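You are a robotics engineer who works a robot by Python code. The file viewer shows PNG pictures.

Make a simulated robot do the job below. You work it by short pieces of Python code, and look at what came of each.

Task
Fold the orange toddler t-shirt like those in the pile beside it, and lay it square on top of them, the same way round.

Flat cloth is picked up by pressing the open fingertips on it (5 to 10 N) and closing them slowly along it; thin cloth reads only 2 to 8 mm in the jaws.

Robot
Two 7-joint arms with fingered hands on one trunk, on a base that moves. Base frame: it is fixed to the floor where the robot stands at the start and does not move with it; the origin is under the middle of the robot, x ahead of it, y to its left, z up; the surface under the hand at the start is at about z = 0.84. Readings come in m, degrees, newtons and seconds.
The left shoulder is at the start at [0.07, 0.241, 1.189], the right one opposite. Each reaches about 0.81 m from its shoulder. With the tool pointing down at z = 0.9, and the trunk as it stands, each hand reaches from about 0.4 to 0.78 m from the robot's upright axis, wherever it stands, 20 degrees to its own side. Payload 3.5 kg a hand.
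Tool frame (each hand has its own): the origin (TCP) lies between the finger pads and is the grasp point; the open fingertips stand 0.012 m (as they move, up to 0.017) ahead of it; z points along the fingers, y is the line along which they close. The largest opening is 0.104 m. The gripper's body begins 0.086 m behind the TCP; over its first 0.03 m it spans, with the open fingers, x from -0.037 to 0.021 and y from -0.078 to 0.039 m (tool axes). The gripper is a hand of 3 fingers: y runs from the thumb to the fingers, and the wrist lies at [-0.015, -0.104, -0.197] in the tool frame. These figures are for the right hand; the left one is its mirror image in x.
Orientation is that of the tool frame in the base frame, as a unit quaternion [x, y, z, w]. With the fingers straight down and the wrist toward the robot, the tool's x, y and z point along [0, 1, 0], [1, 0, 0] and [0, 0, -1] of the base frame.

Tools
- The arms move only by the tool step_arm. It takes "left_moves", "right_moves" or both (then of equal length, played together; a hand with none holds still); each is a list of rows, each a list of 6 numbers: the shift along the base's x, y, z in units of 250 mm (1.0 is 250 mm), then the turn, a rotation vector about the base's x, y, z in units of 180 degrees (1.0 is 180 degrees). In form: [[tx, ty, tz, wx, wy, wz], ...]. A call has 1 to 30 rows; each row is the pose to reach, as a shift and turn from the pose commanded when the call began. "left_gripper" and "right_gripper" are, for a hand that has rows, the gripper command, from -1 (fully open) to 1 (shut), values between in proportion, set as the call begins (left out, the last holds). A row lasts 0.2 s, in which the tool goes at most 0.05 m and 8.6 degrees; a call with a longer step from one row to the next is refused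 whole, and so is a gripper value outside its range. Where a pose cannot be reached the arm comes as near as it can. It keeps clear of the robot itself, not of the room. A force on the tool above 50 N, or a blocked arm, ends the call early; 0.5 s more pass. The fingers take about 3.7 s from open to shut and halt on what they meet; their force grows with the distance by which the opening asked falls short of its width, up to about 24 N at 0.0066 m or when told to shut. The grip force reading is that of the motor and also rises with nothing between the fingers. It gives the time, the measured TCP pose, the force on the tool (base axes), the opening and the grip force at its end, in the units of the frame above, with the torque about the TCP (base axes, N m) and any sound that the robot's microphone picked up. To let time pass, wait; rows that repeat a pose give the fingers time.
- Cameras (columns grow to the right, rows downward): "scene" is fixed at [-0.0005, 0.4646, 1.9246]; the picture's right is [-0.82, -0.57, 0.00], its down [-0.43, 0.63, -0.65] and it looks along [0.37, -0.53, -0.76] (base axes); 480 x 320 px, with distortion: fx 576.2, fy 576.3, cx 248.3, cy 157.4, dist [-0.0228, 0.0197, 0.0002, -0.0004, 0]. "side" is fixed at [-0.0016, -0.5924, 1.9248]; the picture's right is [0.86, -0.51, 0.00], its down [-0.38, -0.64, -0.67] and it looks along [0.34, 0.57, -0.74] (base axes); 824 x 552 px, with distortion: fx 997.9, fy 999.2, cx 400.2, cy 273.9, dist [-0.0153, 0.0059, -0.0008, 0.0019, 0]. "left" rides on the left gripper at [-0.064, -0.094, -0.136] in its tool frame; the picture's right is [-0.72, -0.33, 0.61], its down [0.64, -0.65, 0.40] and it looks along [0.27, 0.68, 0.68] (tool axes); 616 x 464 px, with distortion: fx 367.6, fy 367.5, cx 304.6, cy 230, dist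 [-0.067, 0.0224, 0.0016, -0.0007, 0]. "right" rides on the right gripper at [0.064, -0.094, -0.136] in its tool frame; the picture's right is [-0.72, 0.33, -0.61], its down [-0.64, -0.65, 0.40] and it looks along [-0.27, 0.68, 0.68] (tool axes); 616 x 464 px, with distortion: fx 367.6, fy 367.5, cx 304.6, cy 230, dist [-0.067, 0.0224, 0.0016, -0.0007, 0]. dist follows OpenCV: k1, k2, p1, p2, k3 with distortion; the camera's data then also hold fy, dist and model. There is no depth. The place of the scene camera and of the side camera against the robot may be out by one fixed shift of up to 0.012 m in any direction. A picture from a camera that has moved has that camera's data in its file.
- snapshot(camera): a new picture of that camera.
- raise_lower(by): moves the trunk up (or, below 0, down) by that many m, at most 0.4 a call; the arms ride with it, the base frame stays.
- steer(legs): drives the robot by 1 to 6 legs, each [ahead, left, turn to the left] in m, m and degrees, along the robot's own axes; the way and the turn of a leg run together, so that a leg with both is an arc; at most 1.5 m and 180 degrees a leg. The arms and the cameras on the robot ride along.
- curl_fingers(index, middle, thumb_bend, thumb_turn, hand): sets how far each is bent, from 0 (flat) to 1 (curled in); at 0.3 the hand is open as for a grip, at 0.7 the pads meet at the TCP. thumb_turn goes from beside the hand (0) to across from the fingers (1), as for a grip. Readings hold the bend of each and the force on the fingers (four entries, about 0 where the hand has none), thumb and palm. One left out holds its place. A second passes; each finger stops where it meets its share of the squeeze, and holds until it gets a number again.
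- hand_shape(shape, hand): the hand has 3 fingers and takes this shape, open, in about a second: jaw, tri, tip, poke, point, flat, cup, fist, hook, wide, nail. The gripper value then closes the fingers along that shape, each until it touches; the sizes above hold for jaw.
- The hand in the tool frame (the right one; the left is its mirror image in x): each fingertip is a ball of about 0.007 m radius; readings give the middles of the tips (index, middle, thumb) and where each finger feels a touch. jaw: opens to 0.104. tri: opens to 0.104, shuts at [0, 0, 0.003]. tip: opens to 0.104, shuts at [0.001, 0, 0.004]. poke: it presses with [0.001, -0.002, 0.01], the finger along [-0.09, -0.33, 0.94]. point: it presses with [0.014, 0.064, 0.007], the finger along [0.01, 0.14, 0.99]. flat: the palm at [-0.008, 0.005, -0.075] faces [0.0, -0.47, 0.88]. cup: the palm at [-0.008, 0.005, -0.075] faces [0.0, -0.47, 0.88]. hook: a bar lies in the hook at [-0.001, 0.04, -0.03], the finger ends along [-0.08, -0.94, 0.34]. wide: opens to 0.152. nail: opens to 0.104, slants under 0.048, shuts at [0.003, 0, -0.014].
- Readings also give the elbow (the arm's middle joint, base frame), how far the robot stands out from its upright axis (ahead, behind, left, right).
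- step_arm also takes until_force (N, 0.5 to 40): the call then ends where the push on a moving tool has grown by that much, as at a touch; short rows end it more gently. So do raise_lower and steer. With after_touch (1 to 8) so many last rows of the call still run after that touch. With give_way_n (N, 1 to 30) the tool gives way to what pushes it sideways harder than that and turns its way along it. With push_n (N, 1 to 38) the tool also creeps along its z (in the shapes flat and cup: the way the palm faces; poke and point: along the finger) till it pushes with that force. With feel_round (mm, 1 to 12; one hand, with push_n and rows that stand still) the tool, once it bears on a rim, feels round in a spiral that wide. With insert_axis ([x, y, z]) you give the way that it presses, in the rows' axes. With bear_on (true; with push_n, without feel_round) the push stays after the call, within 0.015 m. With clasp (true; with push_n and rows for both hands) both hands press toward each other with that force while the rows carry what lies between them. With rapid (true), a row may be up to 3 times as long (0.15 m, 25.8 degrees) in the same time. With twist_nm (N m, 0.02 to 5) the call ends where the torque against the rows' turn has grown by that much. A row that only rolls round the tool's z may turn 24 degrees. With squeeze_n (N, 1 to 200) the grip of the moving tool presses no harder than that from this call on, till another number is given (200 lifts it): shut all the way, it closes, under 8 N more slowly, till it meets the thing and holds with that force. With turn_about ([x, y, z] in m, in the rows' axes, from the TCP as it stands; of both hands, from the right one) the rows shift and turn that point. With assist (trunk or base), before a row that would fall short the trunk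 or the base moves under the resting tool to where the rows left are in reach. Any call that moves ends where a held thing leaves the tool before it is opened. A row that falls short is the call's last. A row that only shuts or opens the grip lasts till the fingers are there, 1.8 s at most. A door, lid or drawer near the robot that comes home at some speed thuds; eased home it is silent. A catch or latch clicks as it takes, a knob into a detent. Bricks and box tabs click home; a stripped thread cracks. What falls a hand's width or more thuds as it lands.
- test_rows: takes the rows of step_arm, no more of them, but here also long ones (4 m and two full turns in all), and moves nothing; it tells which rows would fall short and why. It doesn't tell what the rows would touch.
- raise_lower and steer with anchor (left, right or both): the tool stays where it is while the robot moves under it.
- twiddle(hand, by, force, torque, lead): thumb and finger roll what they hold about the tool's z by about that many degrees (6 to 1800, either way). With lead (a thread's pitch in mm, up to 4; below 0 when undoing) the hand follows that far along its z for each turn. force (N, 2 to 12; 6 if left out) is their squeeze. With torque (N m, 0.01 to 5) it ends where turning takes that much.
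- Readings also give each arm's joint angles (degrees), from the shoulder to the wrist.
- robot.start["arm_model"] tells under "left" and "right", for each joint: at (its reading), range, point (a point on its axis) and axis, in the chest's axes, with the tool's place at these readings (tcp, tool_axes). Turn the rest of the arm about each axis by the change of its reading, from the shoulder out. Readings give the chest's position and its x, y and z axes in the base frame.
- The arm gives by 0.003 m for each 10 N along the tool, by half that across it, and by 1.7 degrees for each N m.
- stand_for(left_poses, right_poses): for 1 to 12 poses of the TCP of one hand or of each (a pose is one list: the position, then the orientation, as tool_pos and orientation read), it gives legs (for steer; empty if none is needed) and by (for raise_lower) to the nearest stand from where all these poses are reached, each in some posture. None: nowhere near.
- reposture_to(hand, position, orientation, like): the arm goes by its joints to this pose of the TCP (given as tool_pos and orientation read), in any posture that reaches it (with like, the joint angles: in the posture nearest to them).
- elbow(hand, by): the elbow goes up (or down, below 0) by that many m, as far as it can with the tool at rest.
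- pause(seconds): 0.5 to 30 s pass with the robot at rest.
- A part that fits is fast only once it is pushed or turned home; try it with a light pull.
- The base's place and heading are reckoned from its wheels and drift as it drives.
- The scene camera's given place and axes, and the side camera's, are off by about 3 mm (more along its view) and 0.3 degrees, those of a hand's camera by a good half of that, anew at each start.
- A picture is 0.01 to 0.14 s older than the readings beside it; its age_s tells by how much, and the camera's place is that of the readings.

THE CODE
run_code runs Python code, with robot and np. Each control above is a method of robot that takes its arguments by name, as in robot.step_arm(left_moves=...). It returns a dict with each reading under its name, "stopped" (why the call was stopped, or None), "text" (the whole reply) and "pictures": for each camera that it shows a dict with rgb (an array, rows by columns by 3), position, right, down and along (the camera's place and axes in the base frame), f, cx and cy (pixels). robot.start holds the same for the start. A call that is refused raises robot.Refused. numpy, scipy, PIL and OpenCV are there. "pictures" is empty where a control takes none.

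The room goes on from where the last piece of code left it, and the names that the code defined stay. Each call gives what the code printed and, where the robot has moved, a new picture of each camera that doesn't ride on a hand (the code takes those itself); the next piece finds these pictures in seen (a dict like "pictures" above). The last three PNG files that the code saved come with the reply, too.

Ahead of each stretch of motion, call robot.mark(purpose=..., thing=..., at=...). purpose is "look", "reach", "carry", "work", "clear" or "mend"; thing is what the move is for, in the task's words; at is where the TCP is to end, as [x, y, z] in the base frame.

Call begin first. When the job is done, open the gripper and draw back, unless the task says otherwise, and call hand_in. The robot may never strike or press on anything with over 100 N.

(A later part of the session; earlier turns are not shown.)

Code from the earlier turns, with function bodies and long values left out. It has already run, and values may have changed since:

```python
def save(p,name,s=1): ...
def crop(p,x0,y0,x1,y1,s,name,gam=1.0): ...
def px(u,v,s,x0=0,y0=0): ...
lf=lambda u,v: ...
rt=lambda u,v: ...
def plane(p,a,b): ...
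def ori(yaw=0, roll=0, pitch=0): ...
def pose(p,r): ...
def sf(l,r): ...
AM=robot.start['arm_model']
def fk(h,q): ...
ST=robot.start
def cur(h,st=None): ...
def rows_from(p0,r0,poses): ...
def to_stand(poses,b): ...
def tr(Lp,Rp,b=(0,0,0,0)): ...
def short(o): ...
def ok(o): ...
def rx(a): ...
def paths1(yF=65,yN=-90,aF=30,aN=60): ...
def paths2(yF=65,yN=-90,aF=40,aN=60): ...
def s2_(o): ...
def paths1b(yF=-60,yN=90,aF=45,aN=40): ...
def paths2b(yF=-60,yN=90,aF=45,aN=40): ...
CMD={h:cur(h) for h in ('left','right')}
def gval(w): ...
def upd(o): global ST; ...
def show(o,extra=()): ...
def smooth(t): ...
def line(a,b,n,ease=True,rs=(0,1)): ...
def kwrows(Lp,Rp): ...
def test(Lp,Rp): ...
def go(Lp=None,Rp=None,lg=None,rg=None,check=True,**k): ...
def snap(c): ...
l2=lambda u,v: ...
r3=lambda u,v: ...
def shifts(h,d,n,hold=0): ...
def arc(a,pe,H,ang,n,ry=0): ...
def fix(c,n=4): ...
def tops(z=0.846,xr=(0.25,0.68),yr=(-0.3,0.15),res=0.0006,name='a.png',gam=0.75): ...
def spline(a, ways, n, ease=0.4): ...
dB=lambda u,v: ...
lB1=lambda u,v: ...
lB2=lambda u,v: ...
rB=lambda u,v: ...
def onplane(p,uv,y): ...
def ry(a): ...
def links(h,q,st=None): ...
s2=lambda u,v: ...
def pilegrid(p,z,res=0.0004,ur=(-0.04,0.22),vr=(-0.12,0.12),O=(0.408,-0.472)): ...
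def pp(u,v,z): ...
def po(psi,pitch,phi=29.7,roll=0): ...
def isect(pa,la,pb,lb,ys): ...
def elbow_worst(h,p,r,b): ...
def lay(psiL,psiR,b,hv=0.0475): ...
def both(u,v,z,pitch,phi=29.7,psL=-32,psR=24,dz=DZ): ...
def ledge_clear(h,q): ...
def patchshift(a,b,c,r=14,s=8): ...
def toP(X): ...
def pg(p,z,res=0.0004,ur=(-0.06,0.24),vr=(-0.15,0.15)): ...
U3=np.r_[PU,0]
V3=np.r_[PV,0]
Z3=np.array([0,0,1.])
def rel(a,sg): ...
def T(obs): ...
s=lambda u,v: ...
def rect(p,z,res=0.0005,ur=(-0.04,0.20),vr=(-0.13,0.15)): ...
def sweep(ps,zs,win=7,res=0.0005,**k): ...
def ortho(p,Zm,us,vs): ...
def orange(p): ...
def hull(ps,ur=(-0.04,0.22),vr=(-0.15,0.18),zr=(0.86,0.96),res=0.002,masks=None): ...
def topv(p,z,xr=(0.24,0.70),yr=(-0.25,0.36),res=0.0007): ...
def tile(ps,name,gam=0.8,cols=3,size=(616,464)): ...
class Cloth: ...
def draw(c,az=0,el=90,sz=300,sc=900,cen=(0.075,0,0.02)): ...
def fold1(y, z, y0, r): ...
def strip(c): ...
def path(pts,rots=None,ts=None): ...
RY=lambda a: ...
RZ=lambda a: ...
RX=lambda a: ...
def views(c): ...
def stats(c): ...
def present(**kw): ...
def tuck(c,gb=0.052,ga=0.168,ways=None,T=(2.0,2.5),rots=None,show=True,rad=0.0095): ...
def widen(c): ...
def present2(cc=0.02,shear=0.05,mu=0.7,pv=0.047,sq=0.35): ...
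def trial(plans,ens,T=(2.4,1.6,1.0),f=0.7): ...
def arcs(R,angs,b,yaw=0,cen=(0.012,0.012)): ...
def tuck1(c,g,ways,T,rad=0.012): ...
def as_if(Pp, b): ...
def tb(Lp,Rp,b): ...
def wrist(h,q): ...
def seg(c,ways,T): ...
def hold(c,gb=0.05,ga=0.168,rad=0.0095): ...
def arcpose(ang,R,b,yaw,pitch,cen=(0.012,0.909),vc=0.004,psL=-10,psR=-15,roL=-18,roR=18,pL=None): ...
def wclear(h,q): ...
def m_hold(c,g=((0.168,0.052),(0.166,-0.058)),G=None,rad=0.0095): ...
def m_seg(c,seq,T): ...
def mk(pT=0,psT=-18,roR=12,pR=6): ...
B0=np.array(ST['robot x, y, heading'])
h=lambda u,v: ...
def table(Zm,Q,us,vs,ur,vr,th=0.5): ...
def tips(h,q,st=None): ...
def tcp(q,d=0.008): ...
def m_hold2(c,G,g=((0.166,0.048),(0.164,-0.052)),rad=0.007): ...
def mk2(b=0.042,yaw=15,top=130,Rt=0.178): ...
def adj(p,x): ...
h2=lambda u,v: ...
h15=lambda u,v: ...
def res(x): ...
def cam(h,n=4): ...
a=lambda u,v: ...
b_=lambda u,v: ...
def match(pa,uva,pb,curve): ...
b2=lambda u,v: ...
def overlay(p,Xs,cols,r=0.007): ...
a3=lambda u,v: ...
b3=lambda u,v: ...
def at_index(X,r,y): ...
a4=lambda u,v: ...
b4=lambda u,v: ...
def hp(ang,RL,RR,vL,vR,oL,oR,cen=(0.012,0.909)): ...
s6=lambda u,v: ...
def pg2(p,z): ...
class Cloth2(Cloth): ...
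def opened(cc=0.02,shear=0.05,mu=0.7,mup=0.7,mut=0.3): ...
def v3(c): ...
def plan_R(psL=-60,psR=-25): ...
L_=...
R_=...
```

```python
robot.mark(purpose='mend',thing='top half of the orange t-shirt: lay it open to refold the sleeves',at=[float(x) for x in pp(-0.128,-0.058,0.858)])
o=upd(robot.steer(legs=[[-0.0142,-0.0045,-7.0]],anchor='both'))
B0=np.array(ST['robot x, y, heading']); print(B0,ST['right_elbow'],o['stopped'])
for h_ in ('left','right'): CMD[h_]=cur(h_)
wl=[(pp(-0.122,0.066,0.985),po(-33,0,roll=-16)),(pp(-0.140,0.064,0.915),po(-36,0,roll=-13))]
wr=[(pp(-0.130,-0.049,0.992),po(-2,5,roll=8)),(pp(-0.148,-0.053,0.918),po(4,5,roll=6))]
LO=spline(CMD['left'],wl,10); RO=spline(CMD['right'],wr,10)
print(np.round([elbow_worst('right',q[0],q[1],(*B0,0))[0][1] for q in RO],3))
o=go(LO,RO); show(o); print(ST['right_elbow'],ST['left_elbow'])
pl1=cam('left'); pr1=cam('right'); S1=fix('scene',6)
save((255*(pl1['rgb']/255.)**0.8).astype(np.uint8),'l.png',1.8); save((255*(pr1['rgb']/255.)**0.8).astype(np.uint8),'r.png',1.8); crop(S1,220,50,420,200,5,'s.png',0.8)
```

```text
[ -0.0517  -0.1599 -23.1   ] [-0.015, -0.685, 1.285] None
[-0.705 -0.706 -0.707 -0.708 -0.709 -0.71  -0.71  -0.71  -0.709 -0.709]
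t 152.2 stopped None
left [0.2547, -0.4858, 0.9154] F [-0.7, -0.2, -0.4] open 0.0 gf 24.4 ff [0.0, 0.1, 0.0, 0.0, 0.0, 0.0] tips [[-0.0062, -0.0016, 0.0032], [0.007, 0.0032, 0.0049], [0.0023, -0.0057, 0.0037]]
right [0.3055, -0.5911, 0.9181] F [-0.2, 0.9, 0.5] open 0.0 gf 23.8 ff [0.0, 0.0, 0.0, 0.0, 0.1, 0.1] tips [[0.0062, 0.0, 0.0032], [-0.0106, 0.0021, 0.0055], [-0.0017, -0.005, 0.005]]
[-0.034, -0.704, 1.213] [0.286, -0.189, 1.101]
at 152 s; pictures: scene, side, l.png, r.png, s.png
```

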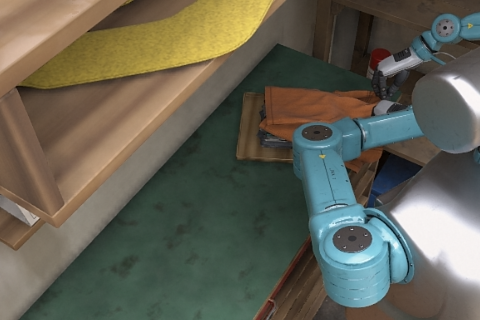

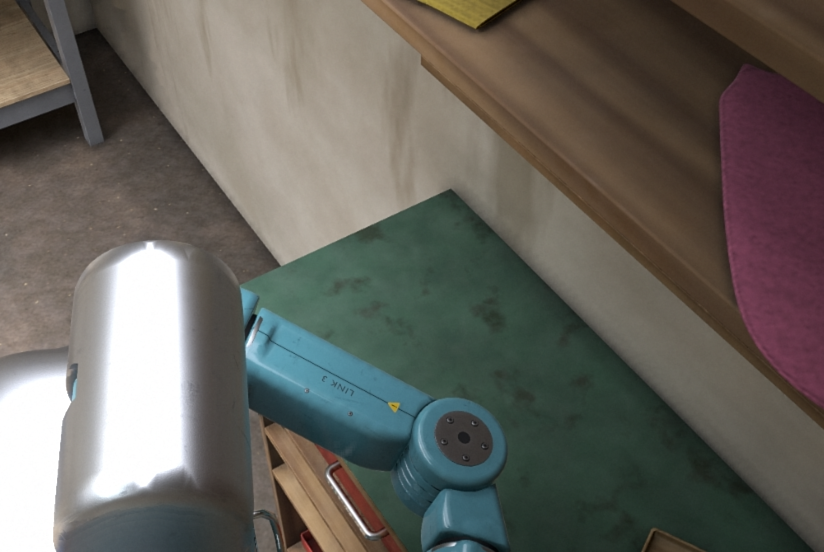

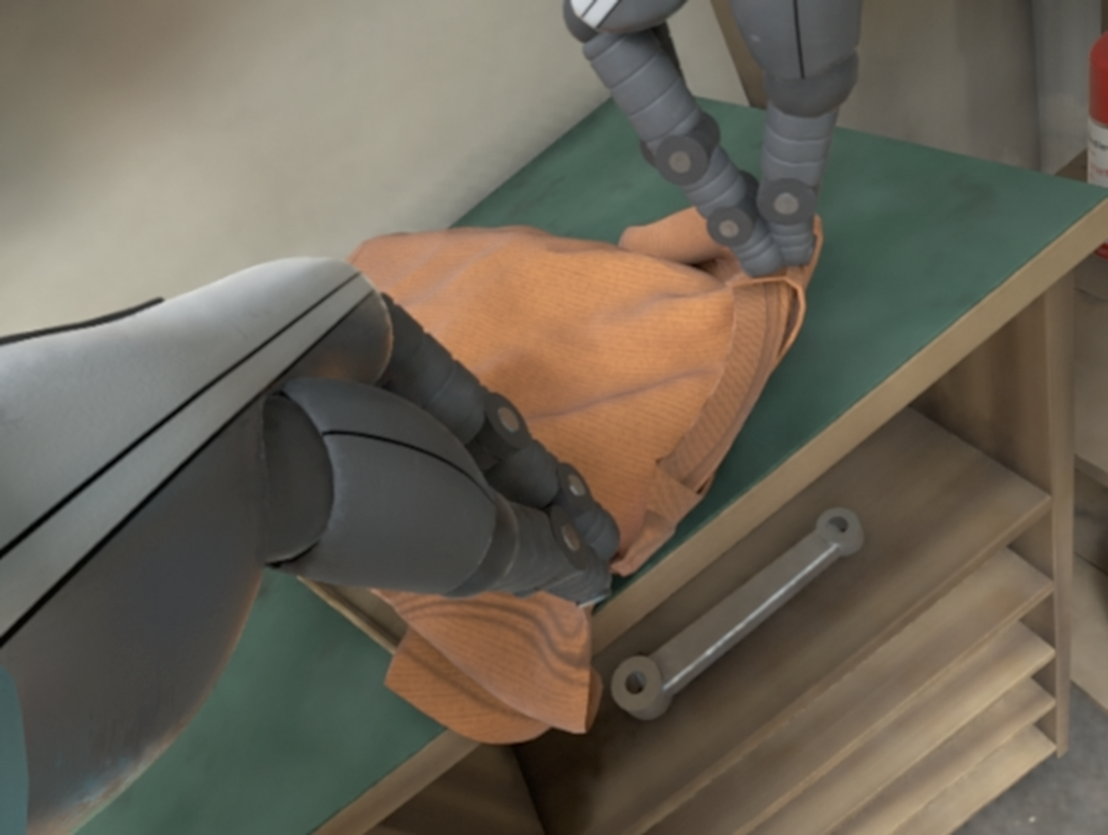

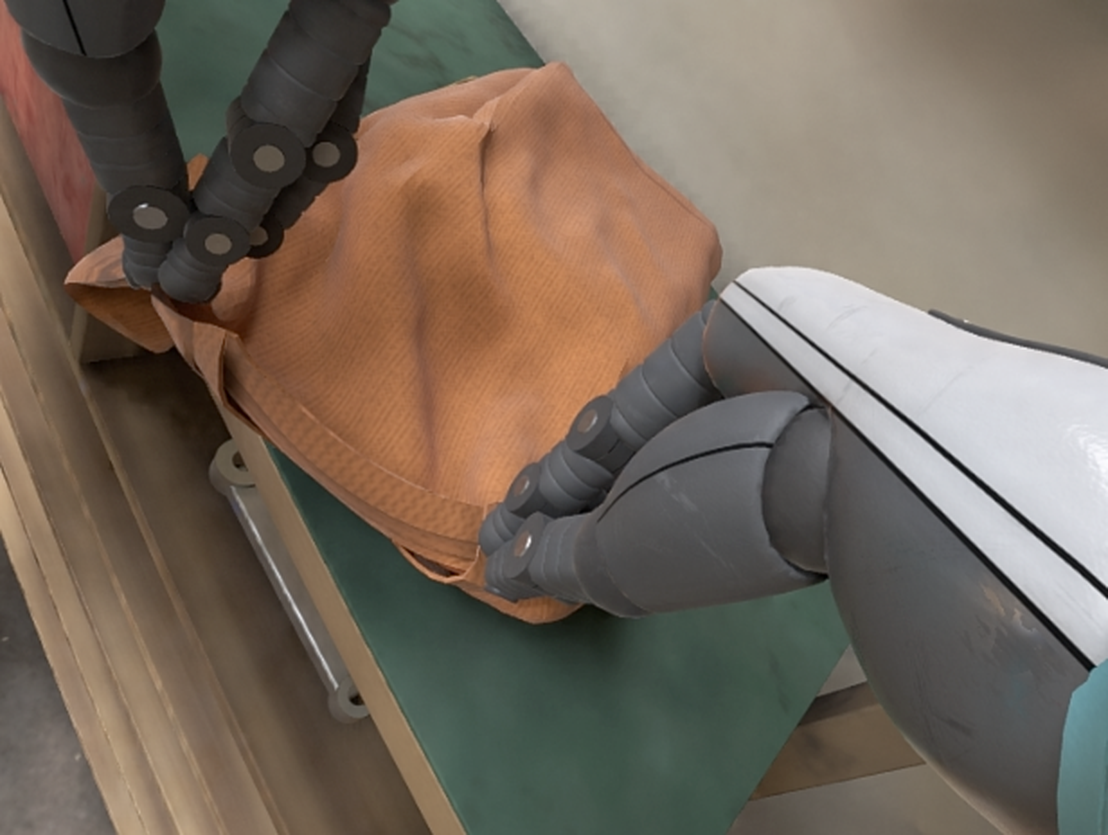

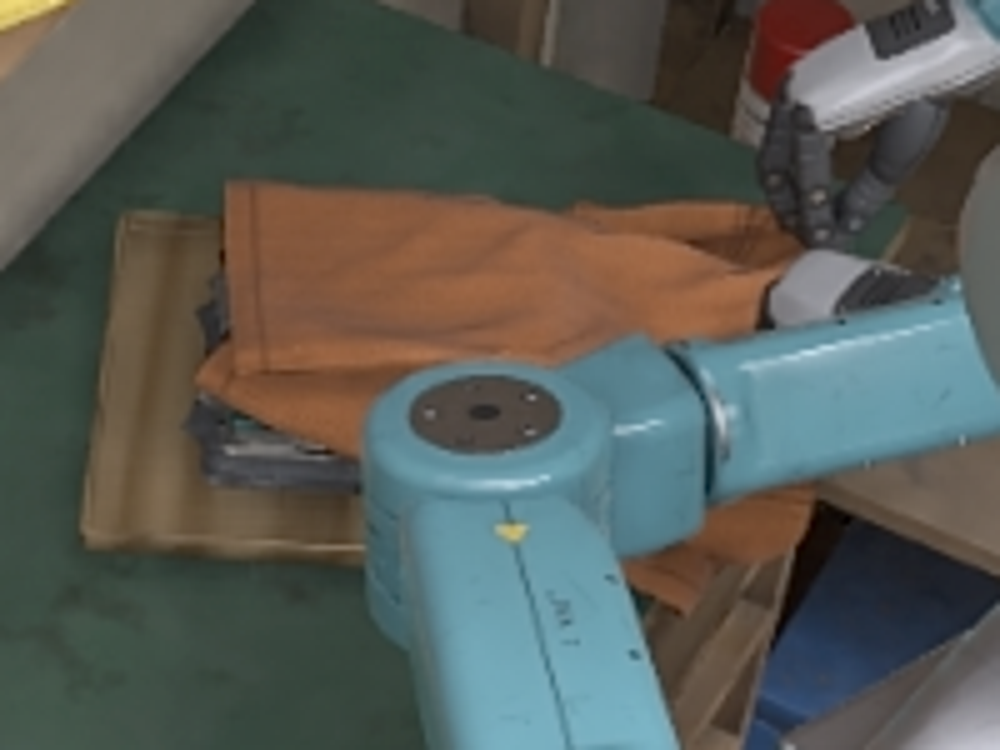

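```python
tL=(pp(-0.134,0.052,0.864),po(-38,0,roll=-12)); tR=(pp(-0.142,-0.066,0.857),po(6,5,roll=5))
o=go(line(CMD['left'],tL,6),line(CMD['right'],tR,6)); show(o)
hv=(pp(-0.075,-0.135,0.965),po(5,-4,roll=0))
Rp=[tR,(tR[0]-U3*0.003+Z3*0.002,tR[1])]+spline((tR[0]-U3*0.003+Z3*0.002,tR[1]),[(tR[0]+Z3*0.035-U3*0.004-V3*0.008,tR[1]),hv],9)
print(np.round([elbow_worst('right',q[0],q[1],(*B0,0))[0][1] for q in Rp],3))
robot.mark(purpose='mend',thing='right cuff of the orange t-shirt',at=[float(x) for x in hv[0]])
o=go(None,Rp,rg=gval(0.04)); show(o); print(ST['right_elbow'])
pl2=cam('left'); pr2=cam('right'); S2_=fix('scene',6)
save((255*(pl2['rgb']/255.)**0.8).astype(np.uint8),'l.png',1.8); save((255*(pr2['rgb']/255.)**0.8).astype(np.uint8),'r.png',1.8); crop(S2_,220,50,420,200,5,'s.png',0.8)
```

```text
t 153.7 stopped None
left [0.2658, -0.4934, 0.8644] F [-0.2, 0.4, -0.1] open 0.0 gf 24.6 ff [0.0, 0.0, 0.0, 0.0, 0.0, 0.0] tips [[-0.0062, -0.0016, 0.0032], [0.007, 0.0032, 0.0049], [0.0023, -0.0057, 0.0037]]
right [0.3173, -0.5993, 0.8582] F [-0.8, -0.1, 2.7] open 0.0 gf 24.1 ff [0.1, 0.0, 0.0, 0.0, 0.0, 0.0] tips [[0.0062, 0.0, 0.0032], [-0.0106, 0.0021, 0.0055], [-0.0017, -0.005, 0.005]]
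[-0.703 -0.704 -0.705 -0.706 -0.706 -0.704 -0.701 -0.696 -0.689 -0.681 -0.673]
t 157.2 stopped None
left [0.2659, -0.4933, 0.8643] F [-0.4, 0.3, 0.3] open 0.0 gf 24.3 ff [0.0, 0.0, 0.1, 0.0, 0.0, 0.0] tips [[-0.0062, -0.0016, 0.0032], [0.007, 0.0032, 0.0049], [0.0023, -0.0057, 0.0037]]
right [0.41, -0.6259, 0.9653] F [-0.1, 0.0, 0.0] open 0.0405 gf 0.2 ff [0.1, 0.1, 0.1, 0.0, 0.1, 0.0] tips [[0.0053, 0.0268, 0.0043], [-0.0105, 0.028, 0.0043], [0.0, -0.0272, 0.0039]]
[0.075, -0.659, 1.233]
at 157 s; pictures: scene, side, l.png, r.png, s.png
```

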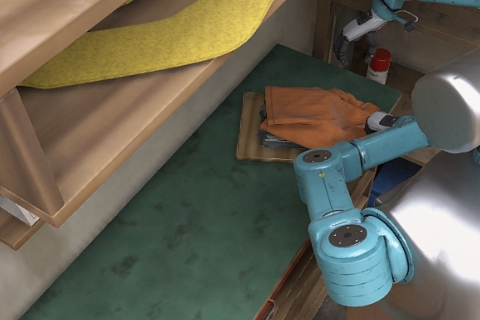

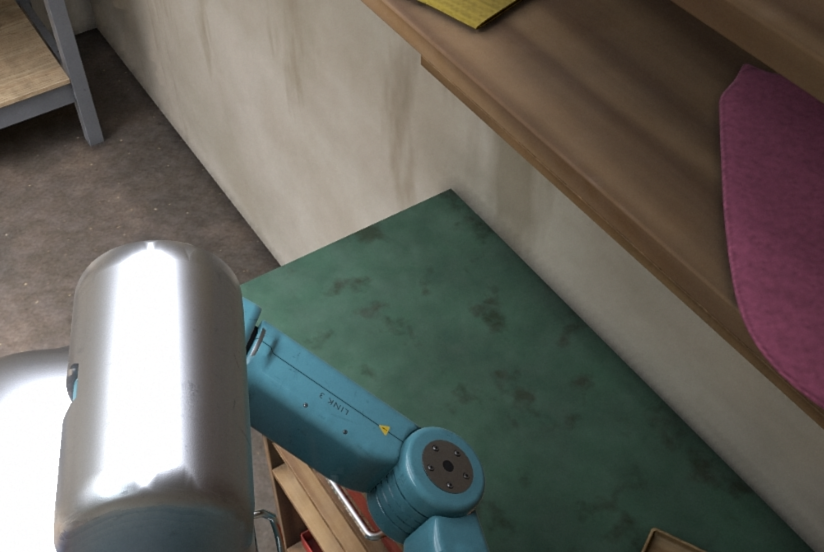

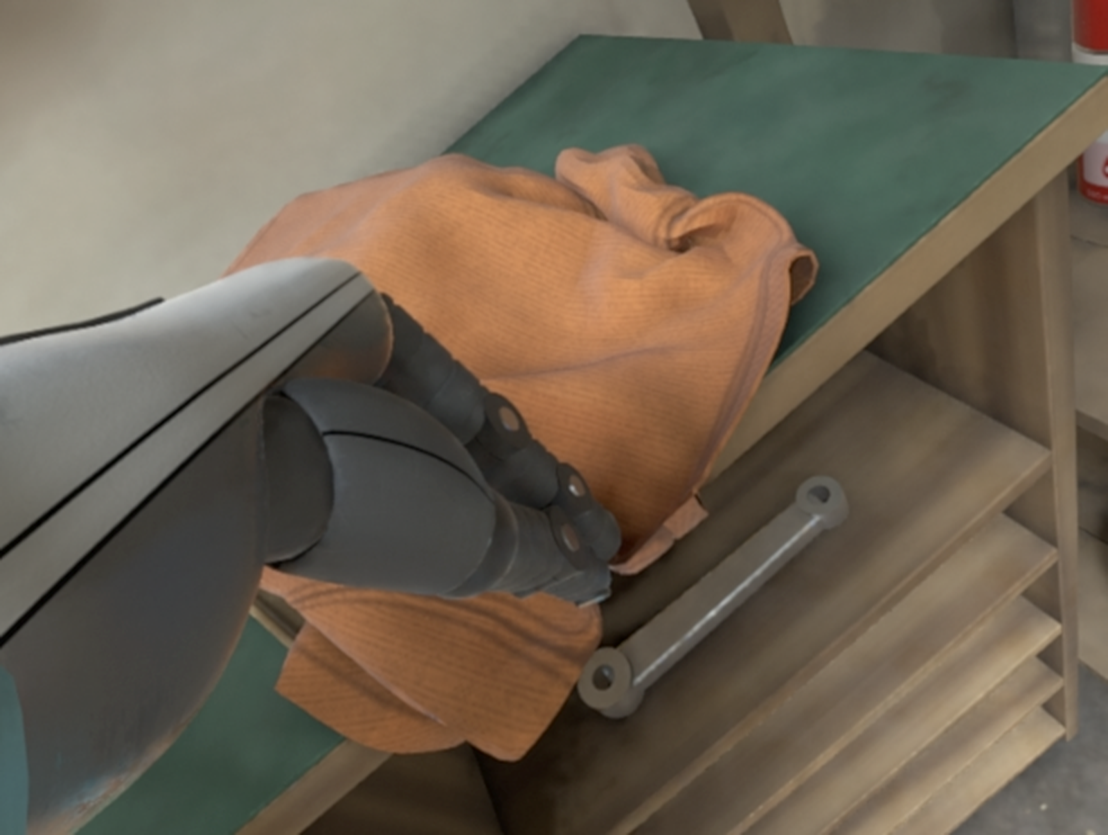

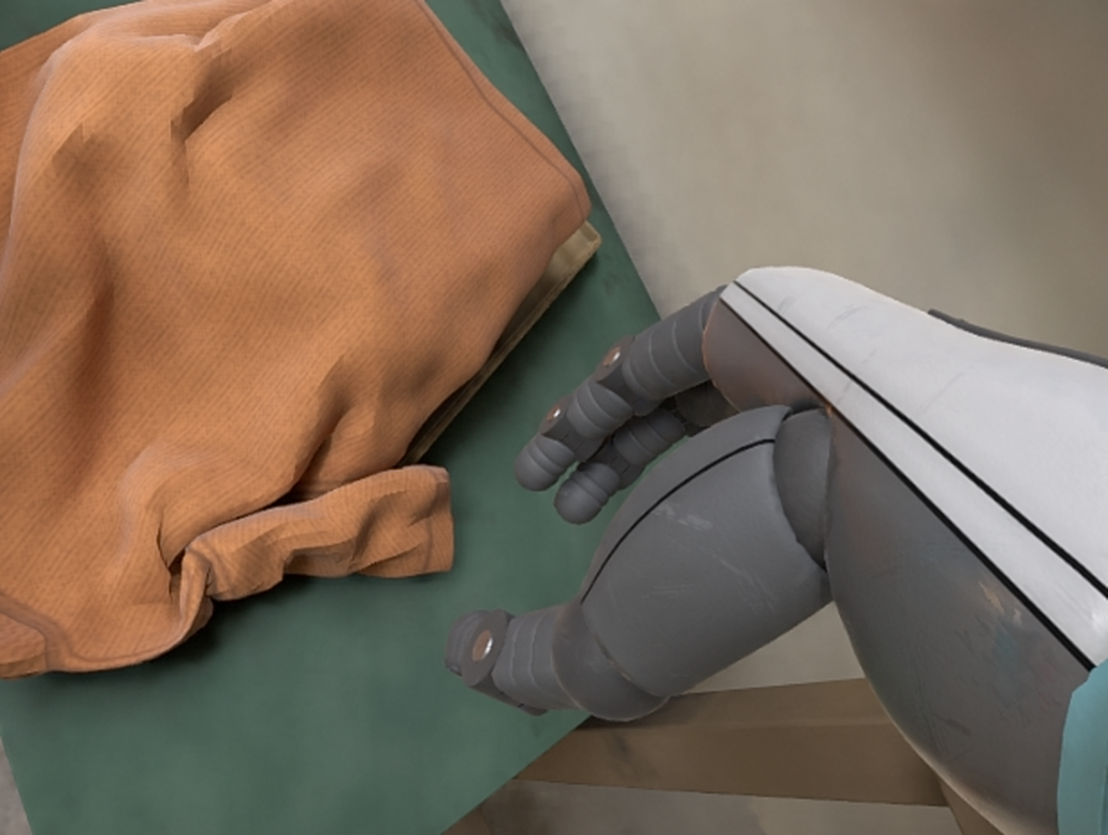

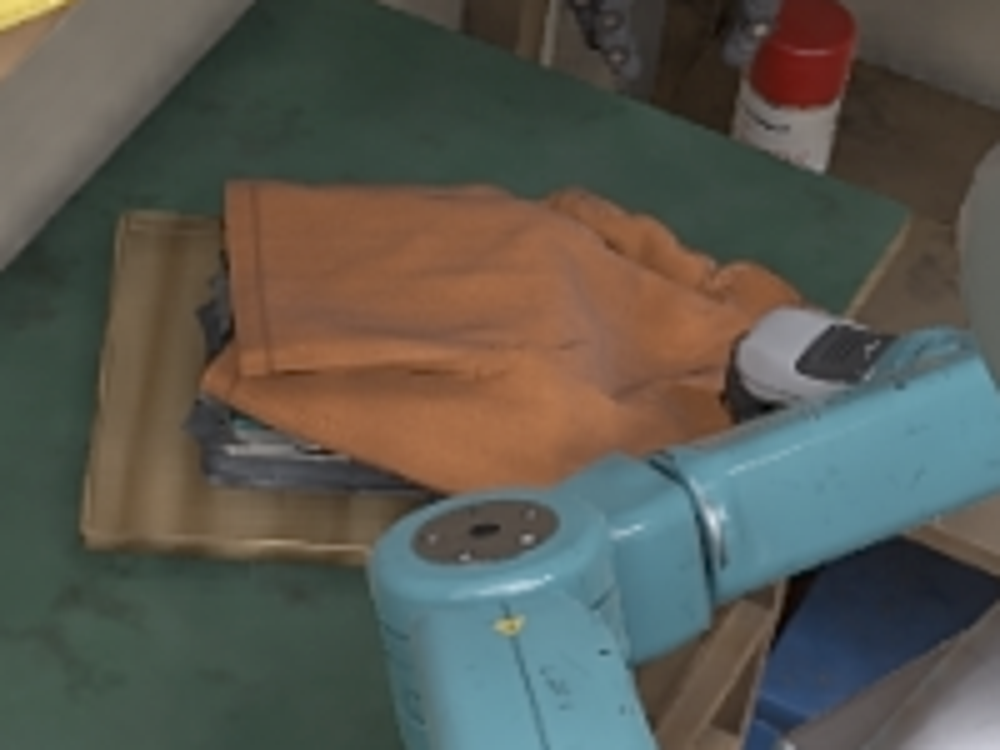

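```python
pl2=cam('left',6); pr2=cam('right',6)
g=lambda u,v: px(u,v,1.8); s5=lambda u,v: px(u,v,5,220,50)
print(toP(pl2['position']),toP(pr2['position']))
print('cuff far',T([(pl2,g(562,152)),(pr2,g(443,468))]),'cuff near',T([(pl2,g(640,146)),(pr2,g(452,570))]))
print('hem R',T([(pr2,g(586,215)),(S2_,s5(228,183))]))
def pg3(p,z): return pg(p,z,0.0006,(-0.18,0.2),(-0.19,0.19))
save(np.hstack([pg3(pr2,0.855),pg3(pr2,0.905),pg3(S2_,0.905)]),'s.png')
crop(pr2,60,190,300,400,5,'r.png',0.7); crop(pl2,270,60,480,200,6,'l.png',0.7)
zs=np.arange(0.84,0.95,0.001)
Zm,Q,us,vs=sweep([pl2,pr2],zs,win=7,ur=(-0.17,0.17),vr=(-0.17,0.11))
table(Zm,Q,us,vs,np.arange(0.16,-0.165,-0.02),np.arange(0.06,-0.161,-0.015),0.5)
```

```text
[-0.2505  0.0869  0.9952] [-0.1659 -0.0779  1.1085]
cuff far (array([-0.0197, -0.1202,  0.8737]), array([0.0025, 0.0025])) cuff near (array([-0.0358, -0.1548,  0.8474]), array([0.0001, 0.0001]))
hem R (array([ 0.1535, -0.0905,  0.8967]), array([0.002, 0.002]))
       0.060  0.045  0.030  0.015 -0.000 -0.015 -0.030 -0.045 -0.060 -0.075 -0.090 -0.105 -0.120 -0.135 -0.150
0.160      .  0.907      .  0.930      .      .      .      .      .      .  0.860  0.876      .      .      .
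0.140  0.899      .      .  0.947      .      .      .      .      .      .  0.884  0.898      .  0.882      .
0.120      .      .      .  0.949      .      .      .      .      .  0.909  0.904  0.893  0.892      .      .
0.100  0.913  0.927      .      .      .      .      .      .      .      .  0.903  0.892  0.890      .  0.883
0.080  0.915  0.930  0.941      .      .      .      .      .      .  0.929  0.899  0.892  0.884  0.877      .
0.060      .      .  0.944      .      .      .      .      .      .      .  0.898      .      .      .  0.852
0.040      .      .      .      .      .      .      .      .      .  0.910  0.898  0.895      .      .  0.874
0.020      .  0.949  0.949      .      .      .      .      .      .      .  0.899      .      .      .      .
0.000      .  0.916      .      .      .      .      .      .      .  0.939  0.887  0.865  0.897  0.922  0.942
-0.020      .      .  0.944  0.908      .      .      .      .      .      .      .  0.855  0.867      .  0.914
-0.040      .      .      .  0.920      .      .      .      .      .  0.885  0.871  0.873  0.863  0.877  0.850
-0.060  0.937  0.937  0.946      .      .      .      .      .      .      .  0.862  0.855      .  0.850  0.851
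-0.080      .  0.937  0.937      .  0.863      .  0.846      .      .  0.862  0.932  0.858  0.856  0.927  0.883
-0.100      .      .      .      .      .      .  0.942  0.861  0.924  0.948      .  0.860      .      .      .
-0.120      .      .      .      .      .  0.948  0.949      .  0.846  0.912  0.935  0.867      .  0.840      .
-0.140      .      .      .      .      .      .      .      .      .  0.859  0.859      .      .      .      .
-0.160      .      .      .      .      .      .      .      .      .  0.859  0.885      .      .  0.856      .
at 157 s; pictures: s.png, r.png, l.png
```

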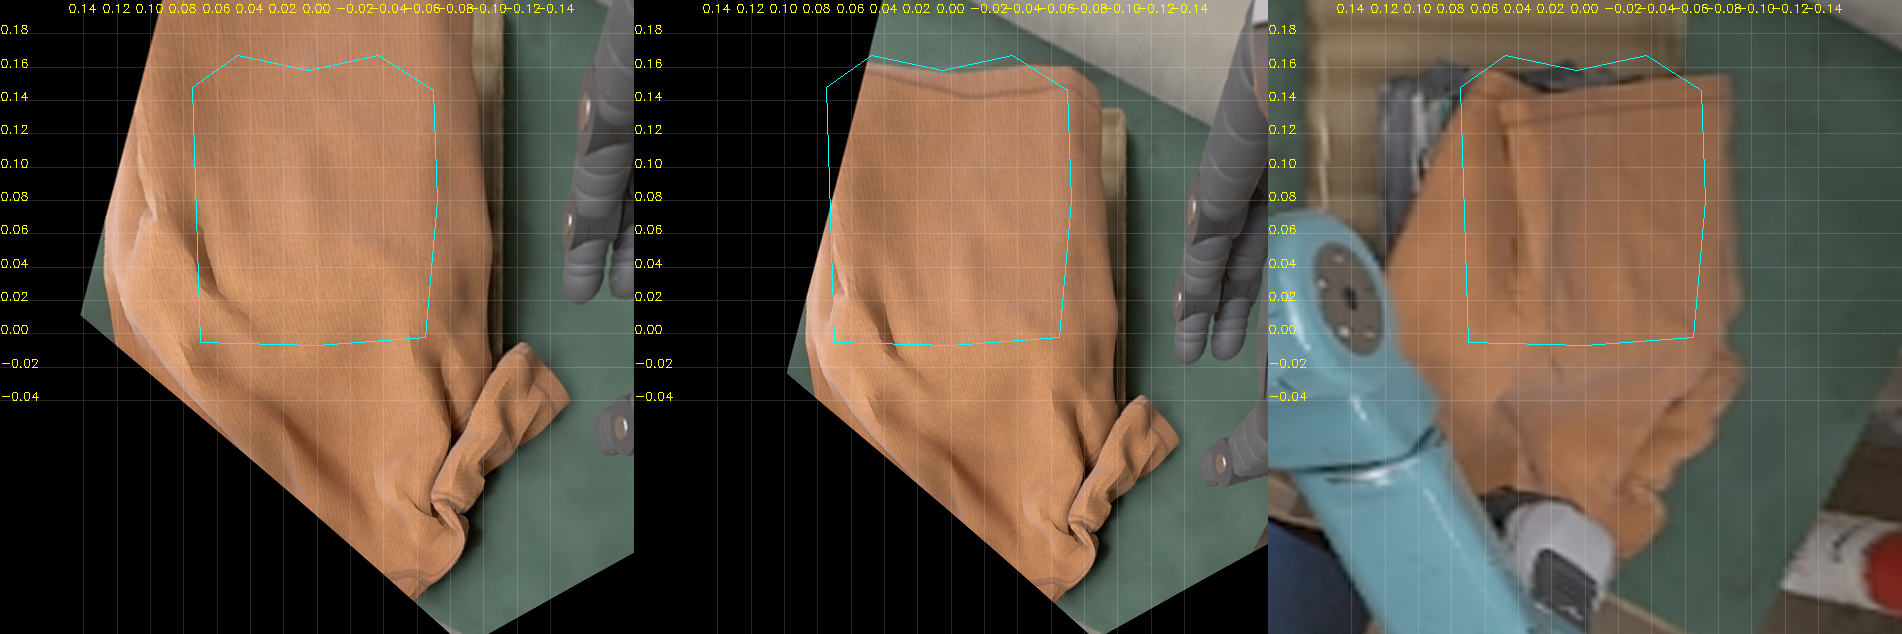

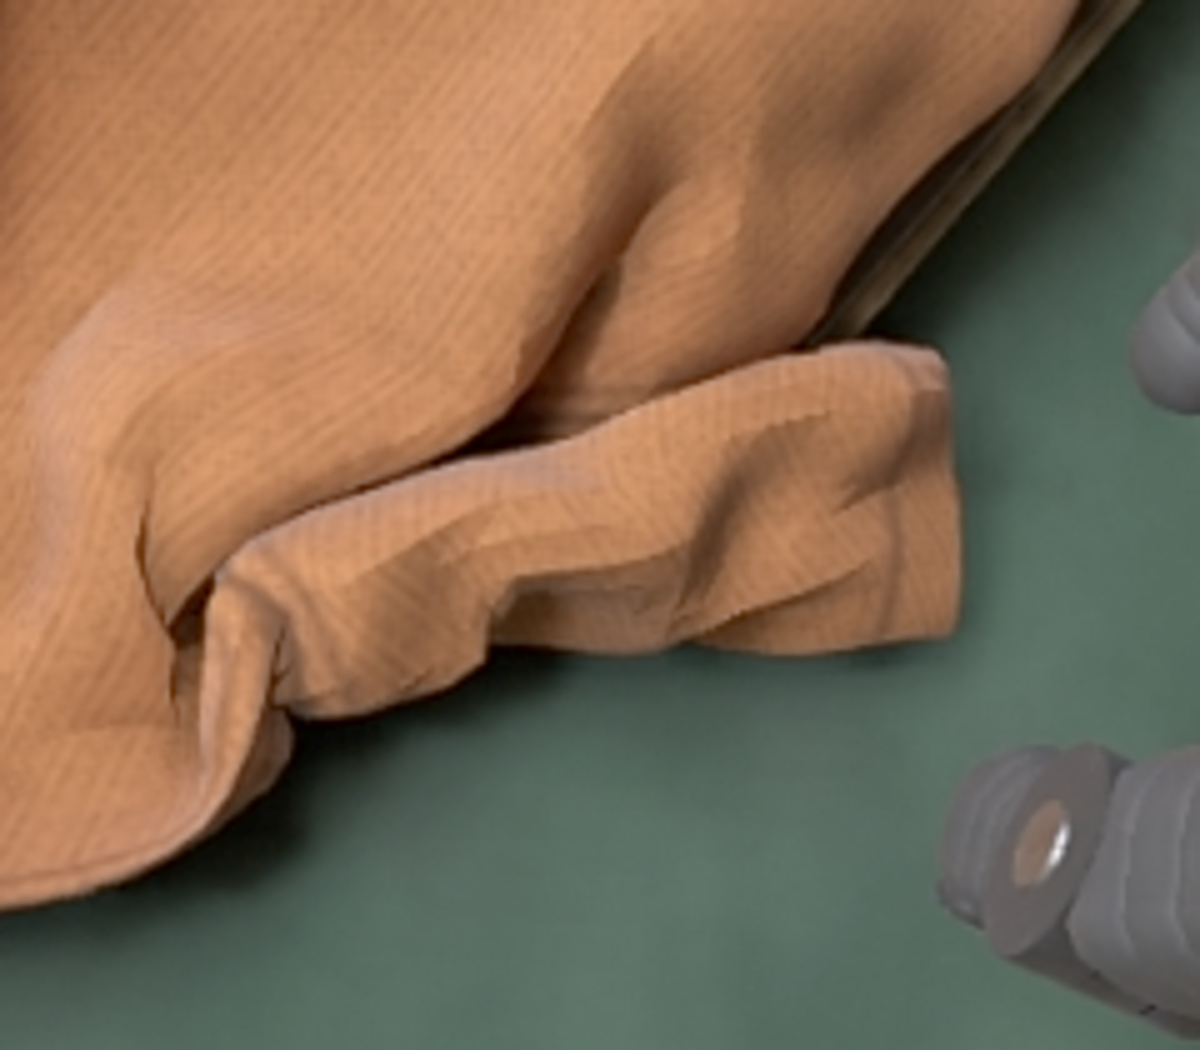

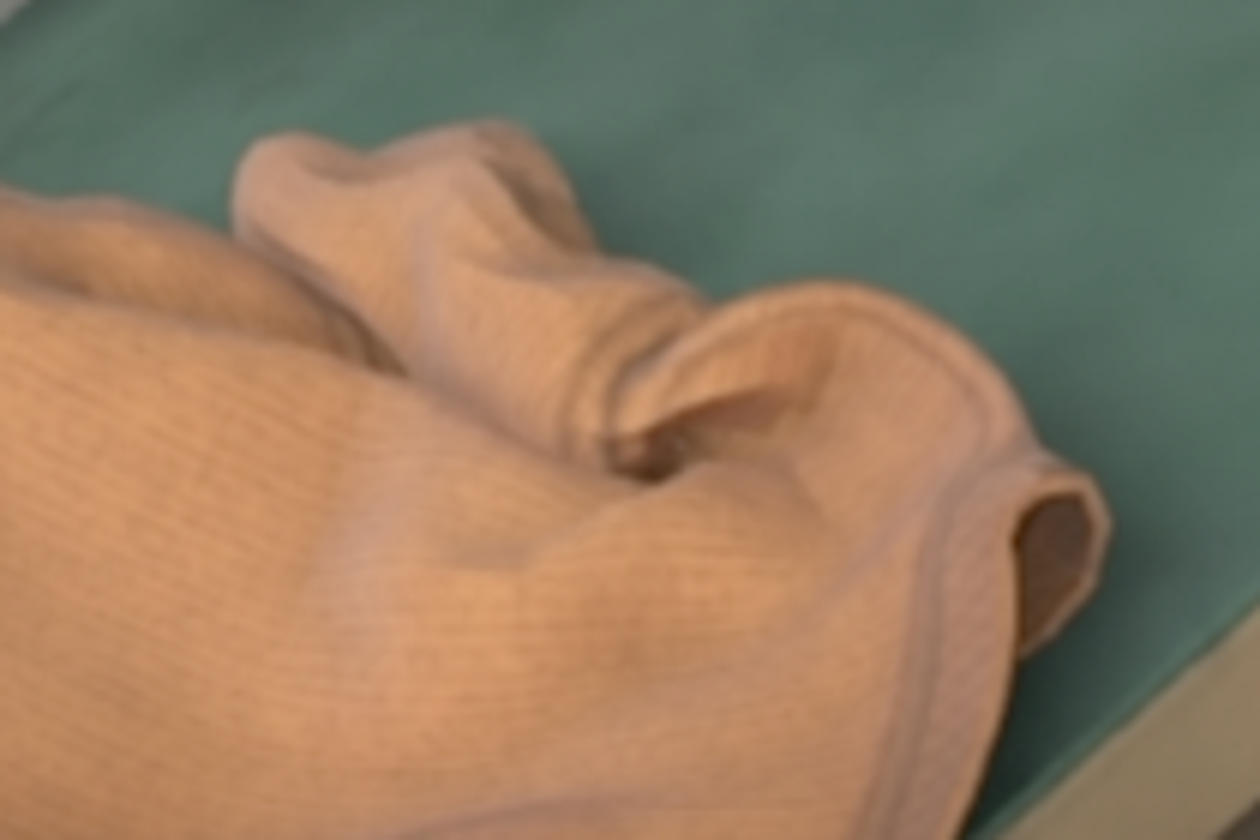

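```python
gC=(pp(-0.039,-0.139,0.857),po(10,1,roll=-3))
print([toP(gC[0]+gC[1].apply(t)) for t in [[0.006,0.024,0.004],[-0.011,0.024,0.004],[0,-0.024,0.003]]],wrist('right',gC))
Rp=spline(CMD['right'],[(gC[0]+Z3*0.04-U3*0.004,gC[1]),gC],9)
print(np.round([elbow_worst('right',q[0],q[1],(*B0,0))[0][1] for q in Rp],3))
robot.mark(purpose='mend',thing='right cuff of the orange t-shirt',at=[float(x) for x in gC[0]])
o=go(None,Rp,rg=gval(0.035)); show(o)
pl3=cam('left'); pr3=cam('right')
crop(pr3,130,180,430,440,4,'r.png',0.7); crop(pl3,270,20,480,200,5,'l.png',0.7)
```

```text
[array([-0.0163, -0.1291,  0.8529]), array([-0.0134, -0.1459,  0.8538]), array([-0.0626, -0.1433,  0.8538])] [ 0.3644 -0.6827  1.0537]
[-0.671 -0.669 -0.665 -0.662 -0.658 -0.655 -0.651 -0.648 -0.645]
t 159.4 stopped None
left [0.2659, -0.4934, 0.8643] F [-0.2, 0.1, 0.1] open 0.0 gf 24.0 ff [0.0, 0.0, 0.1, 0.1, 0.1, 0.0] tips [[-0.0062, -0.0016, 0.0032], [0.007, 0.0032, 0.0049], [0.0023, -0.0057, 0.0037]]
right [0.4426, -0.6122, 0.857] F [-0.1, 0.0, 0.5] open 0.0328 gf 0.0 ff [0.1, 0.1, 0.0, 0.1, 0.0, 0.0] tips [[0.0058, 0.0241, 0.0042], [-0.0114, 0.0249, 0.004], [-0.0001, -0.025, 0.0025]]
at 159 s; pictures: scene, side, r.png, l.png
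```

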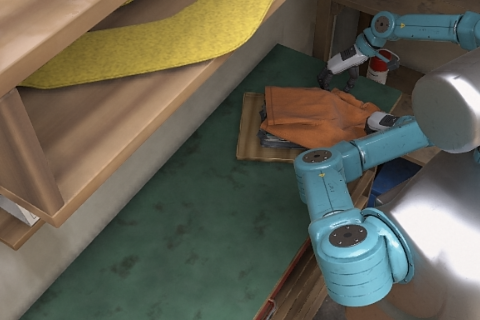

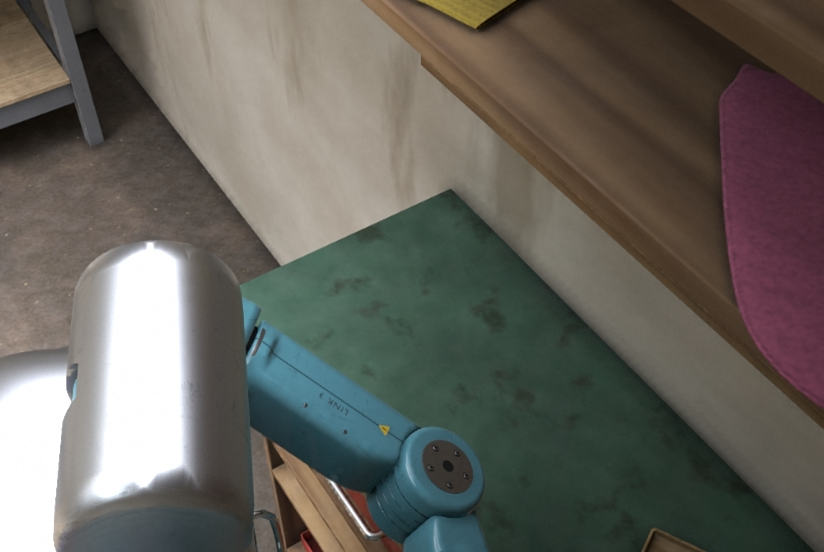

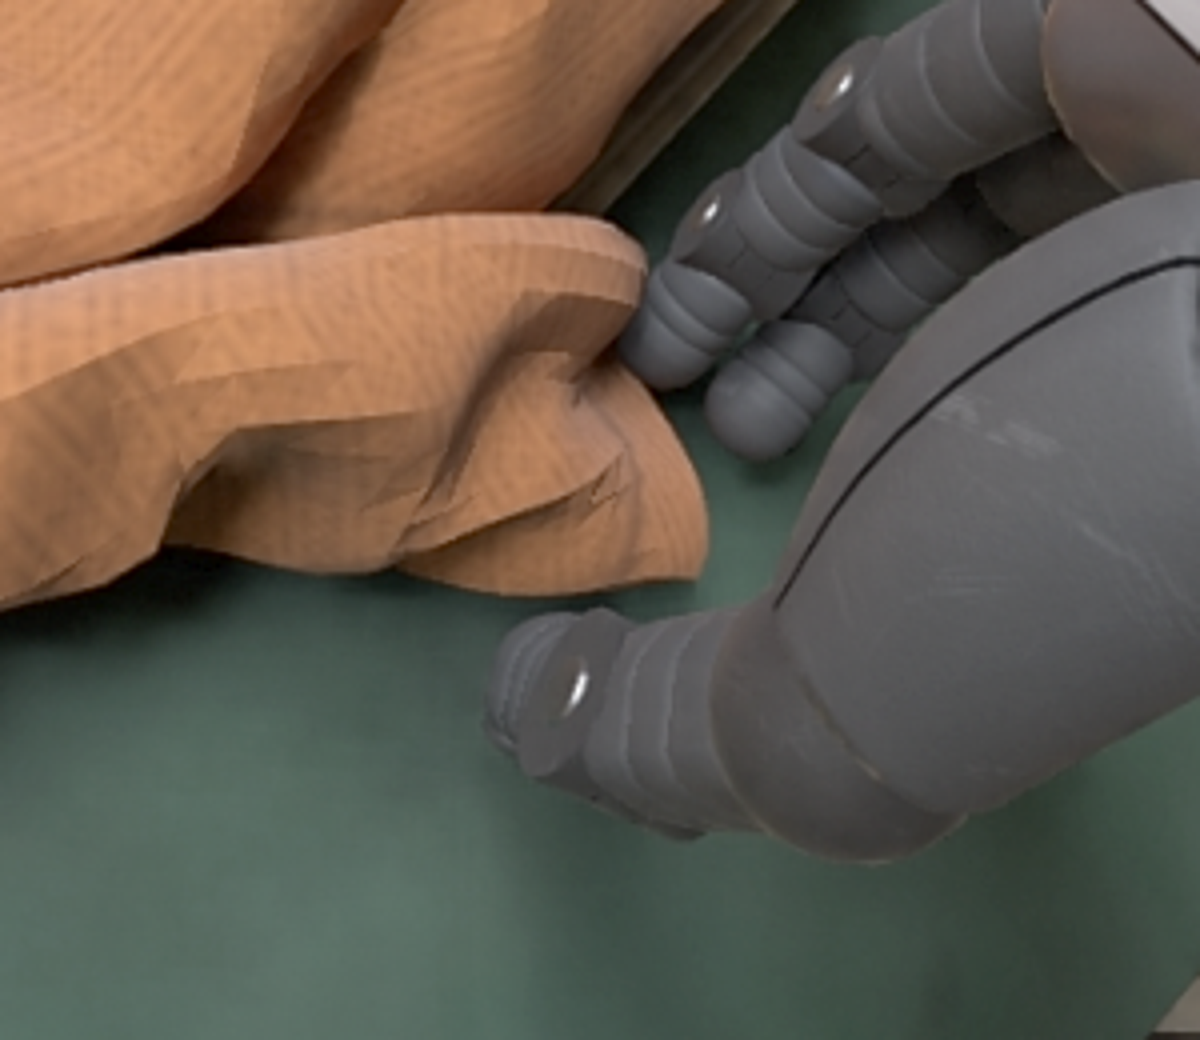

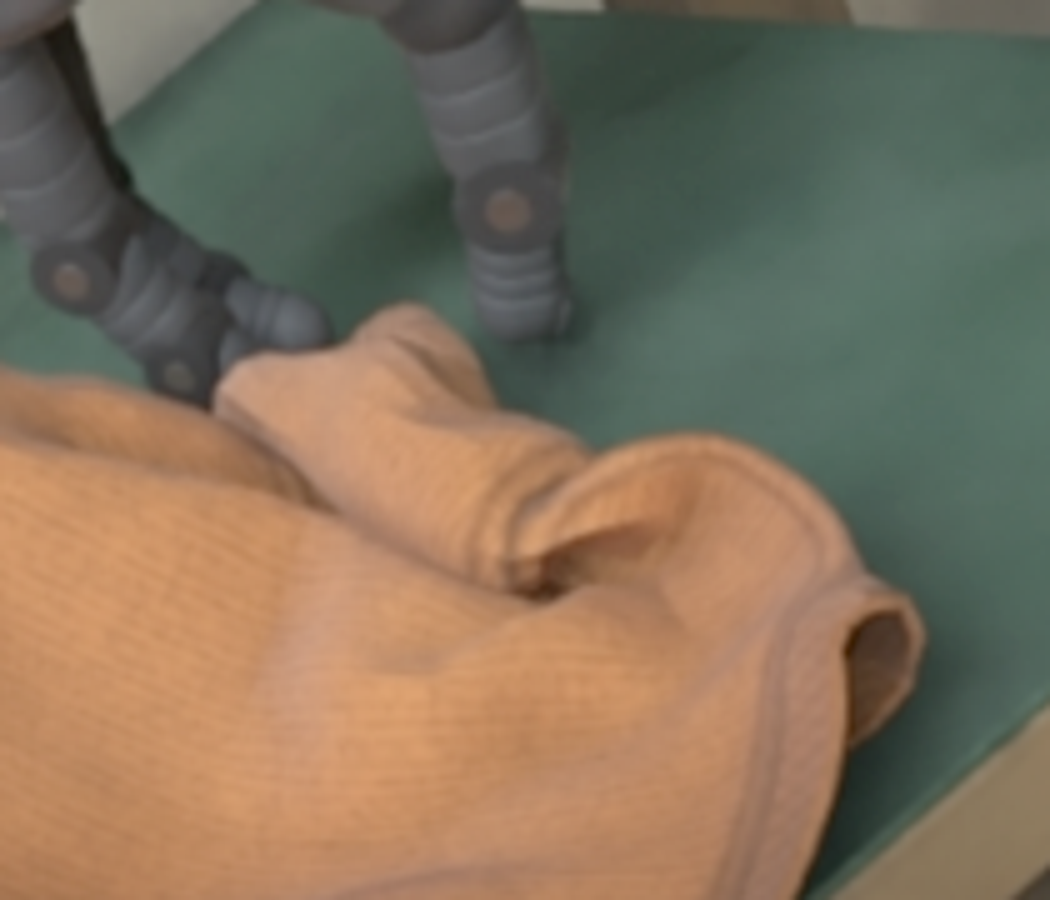

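```python
o=go(None,shifts('right',V3*0.004-Z3*0.004,2,1)); print(o['right_contact_force'],o['right_tool_pos'])
o=go(None,shifts('right',[0,0,0],1,8),rg=1,push_n=4.5); show(o)
pl4=cam('left'); pr4=cam('right')
crop(pr4,130,180,430,440,4,'r.png',0.7)
```

```text
[0.1, -0.1, 0.8] [0.4406, -0.6091, 0.8537]
t 164.2 stopped None
left [0.2656, -0.4931, 0.8645] F [-0.2, 0.3, 0.0] open 0.0 gf 24.4 ff [0.0, 0.1, 0.0, 0.0, 0.0, 0.0] tips [[-0.0062, -0.0016, 0.0032], [0.007, 0.0032, 0.0049], [0.0023, -0.0057, 0.0037]]
right [0.4413, -0.6081, 0.8531] F [-0.7, -0.6, 5.1] open 0.0 gf 24.5 ff [0.0, 0.1, 0.0, 0.0, 0.0, 0.0] tips [[0.0021, 0.009, 0.0035], [-0.01, 0.002, 0.0038], [0.0011, -0.0048, 0.0028]]
at 164 s; pictures: scene, side, r.png
```

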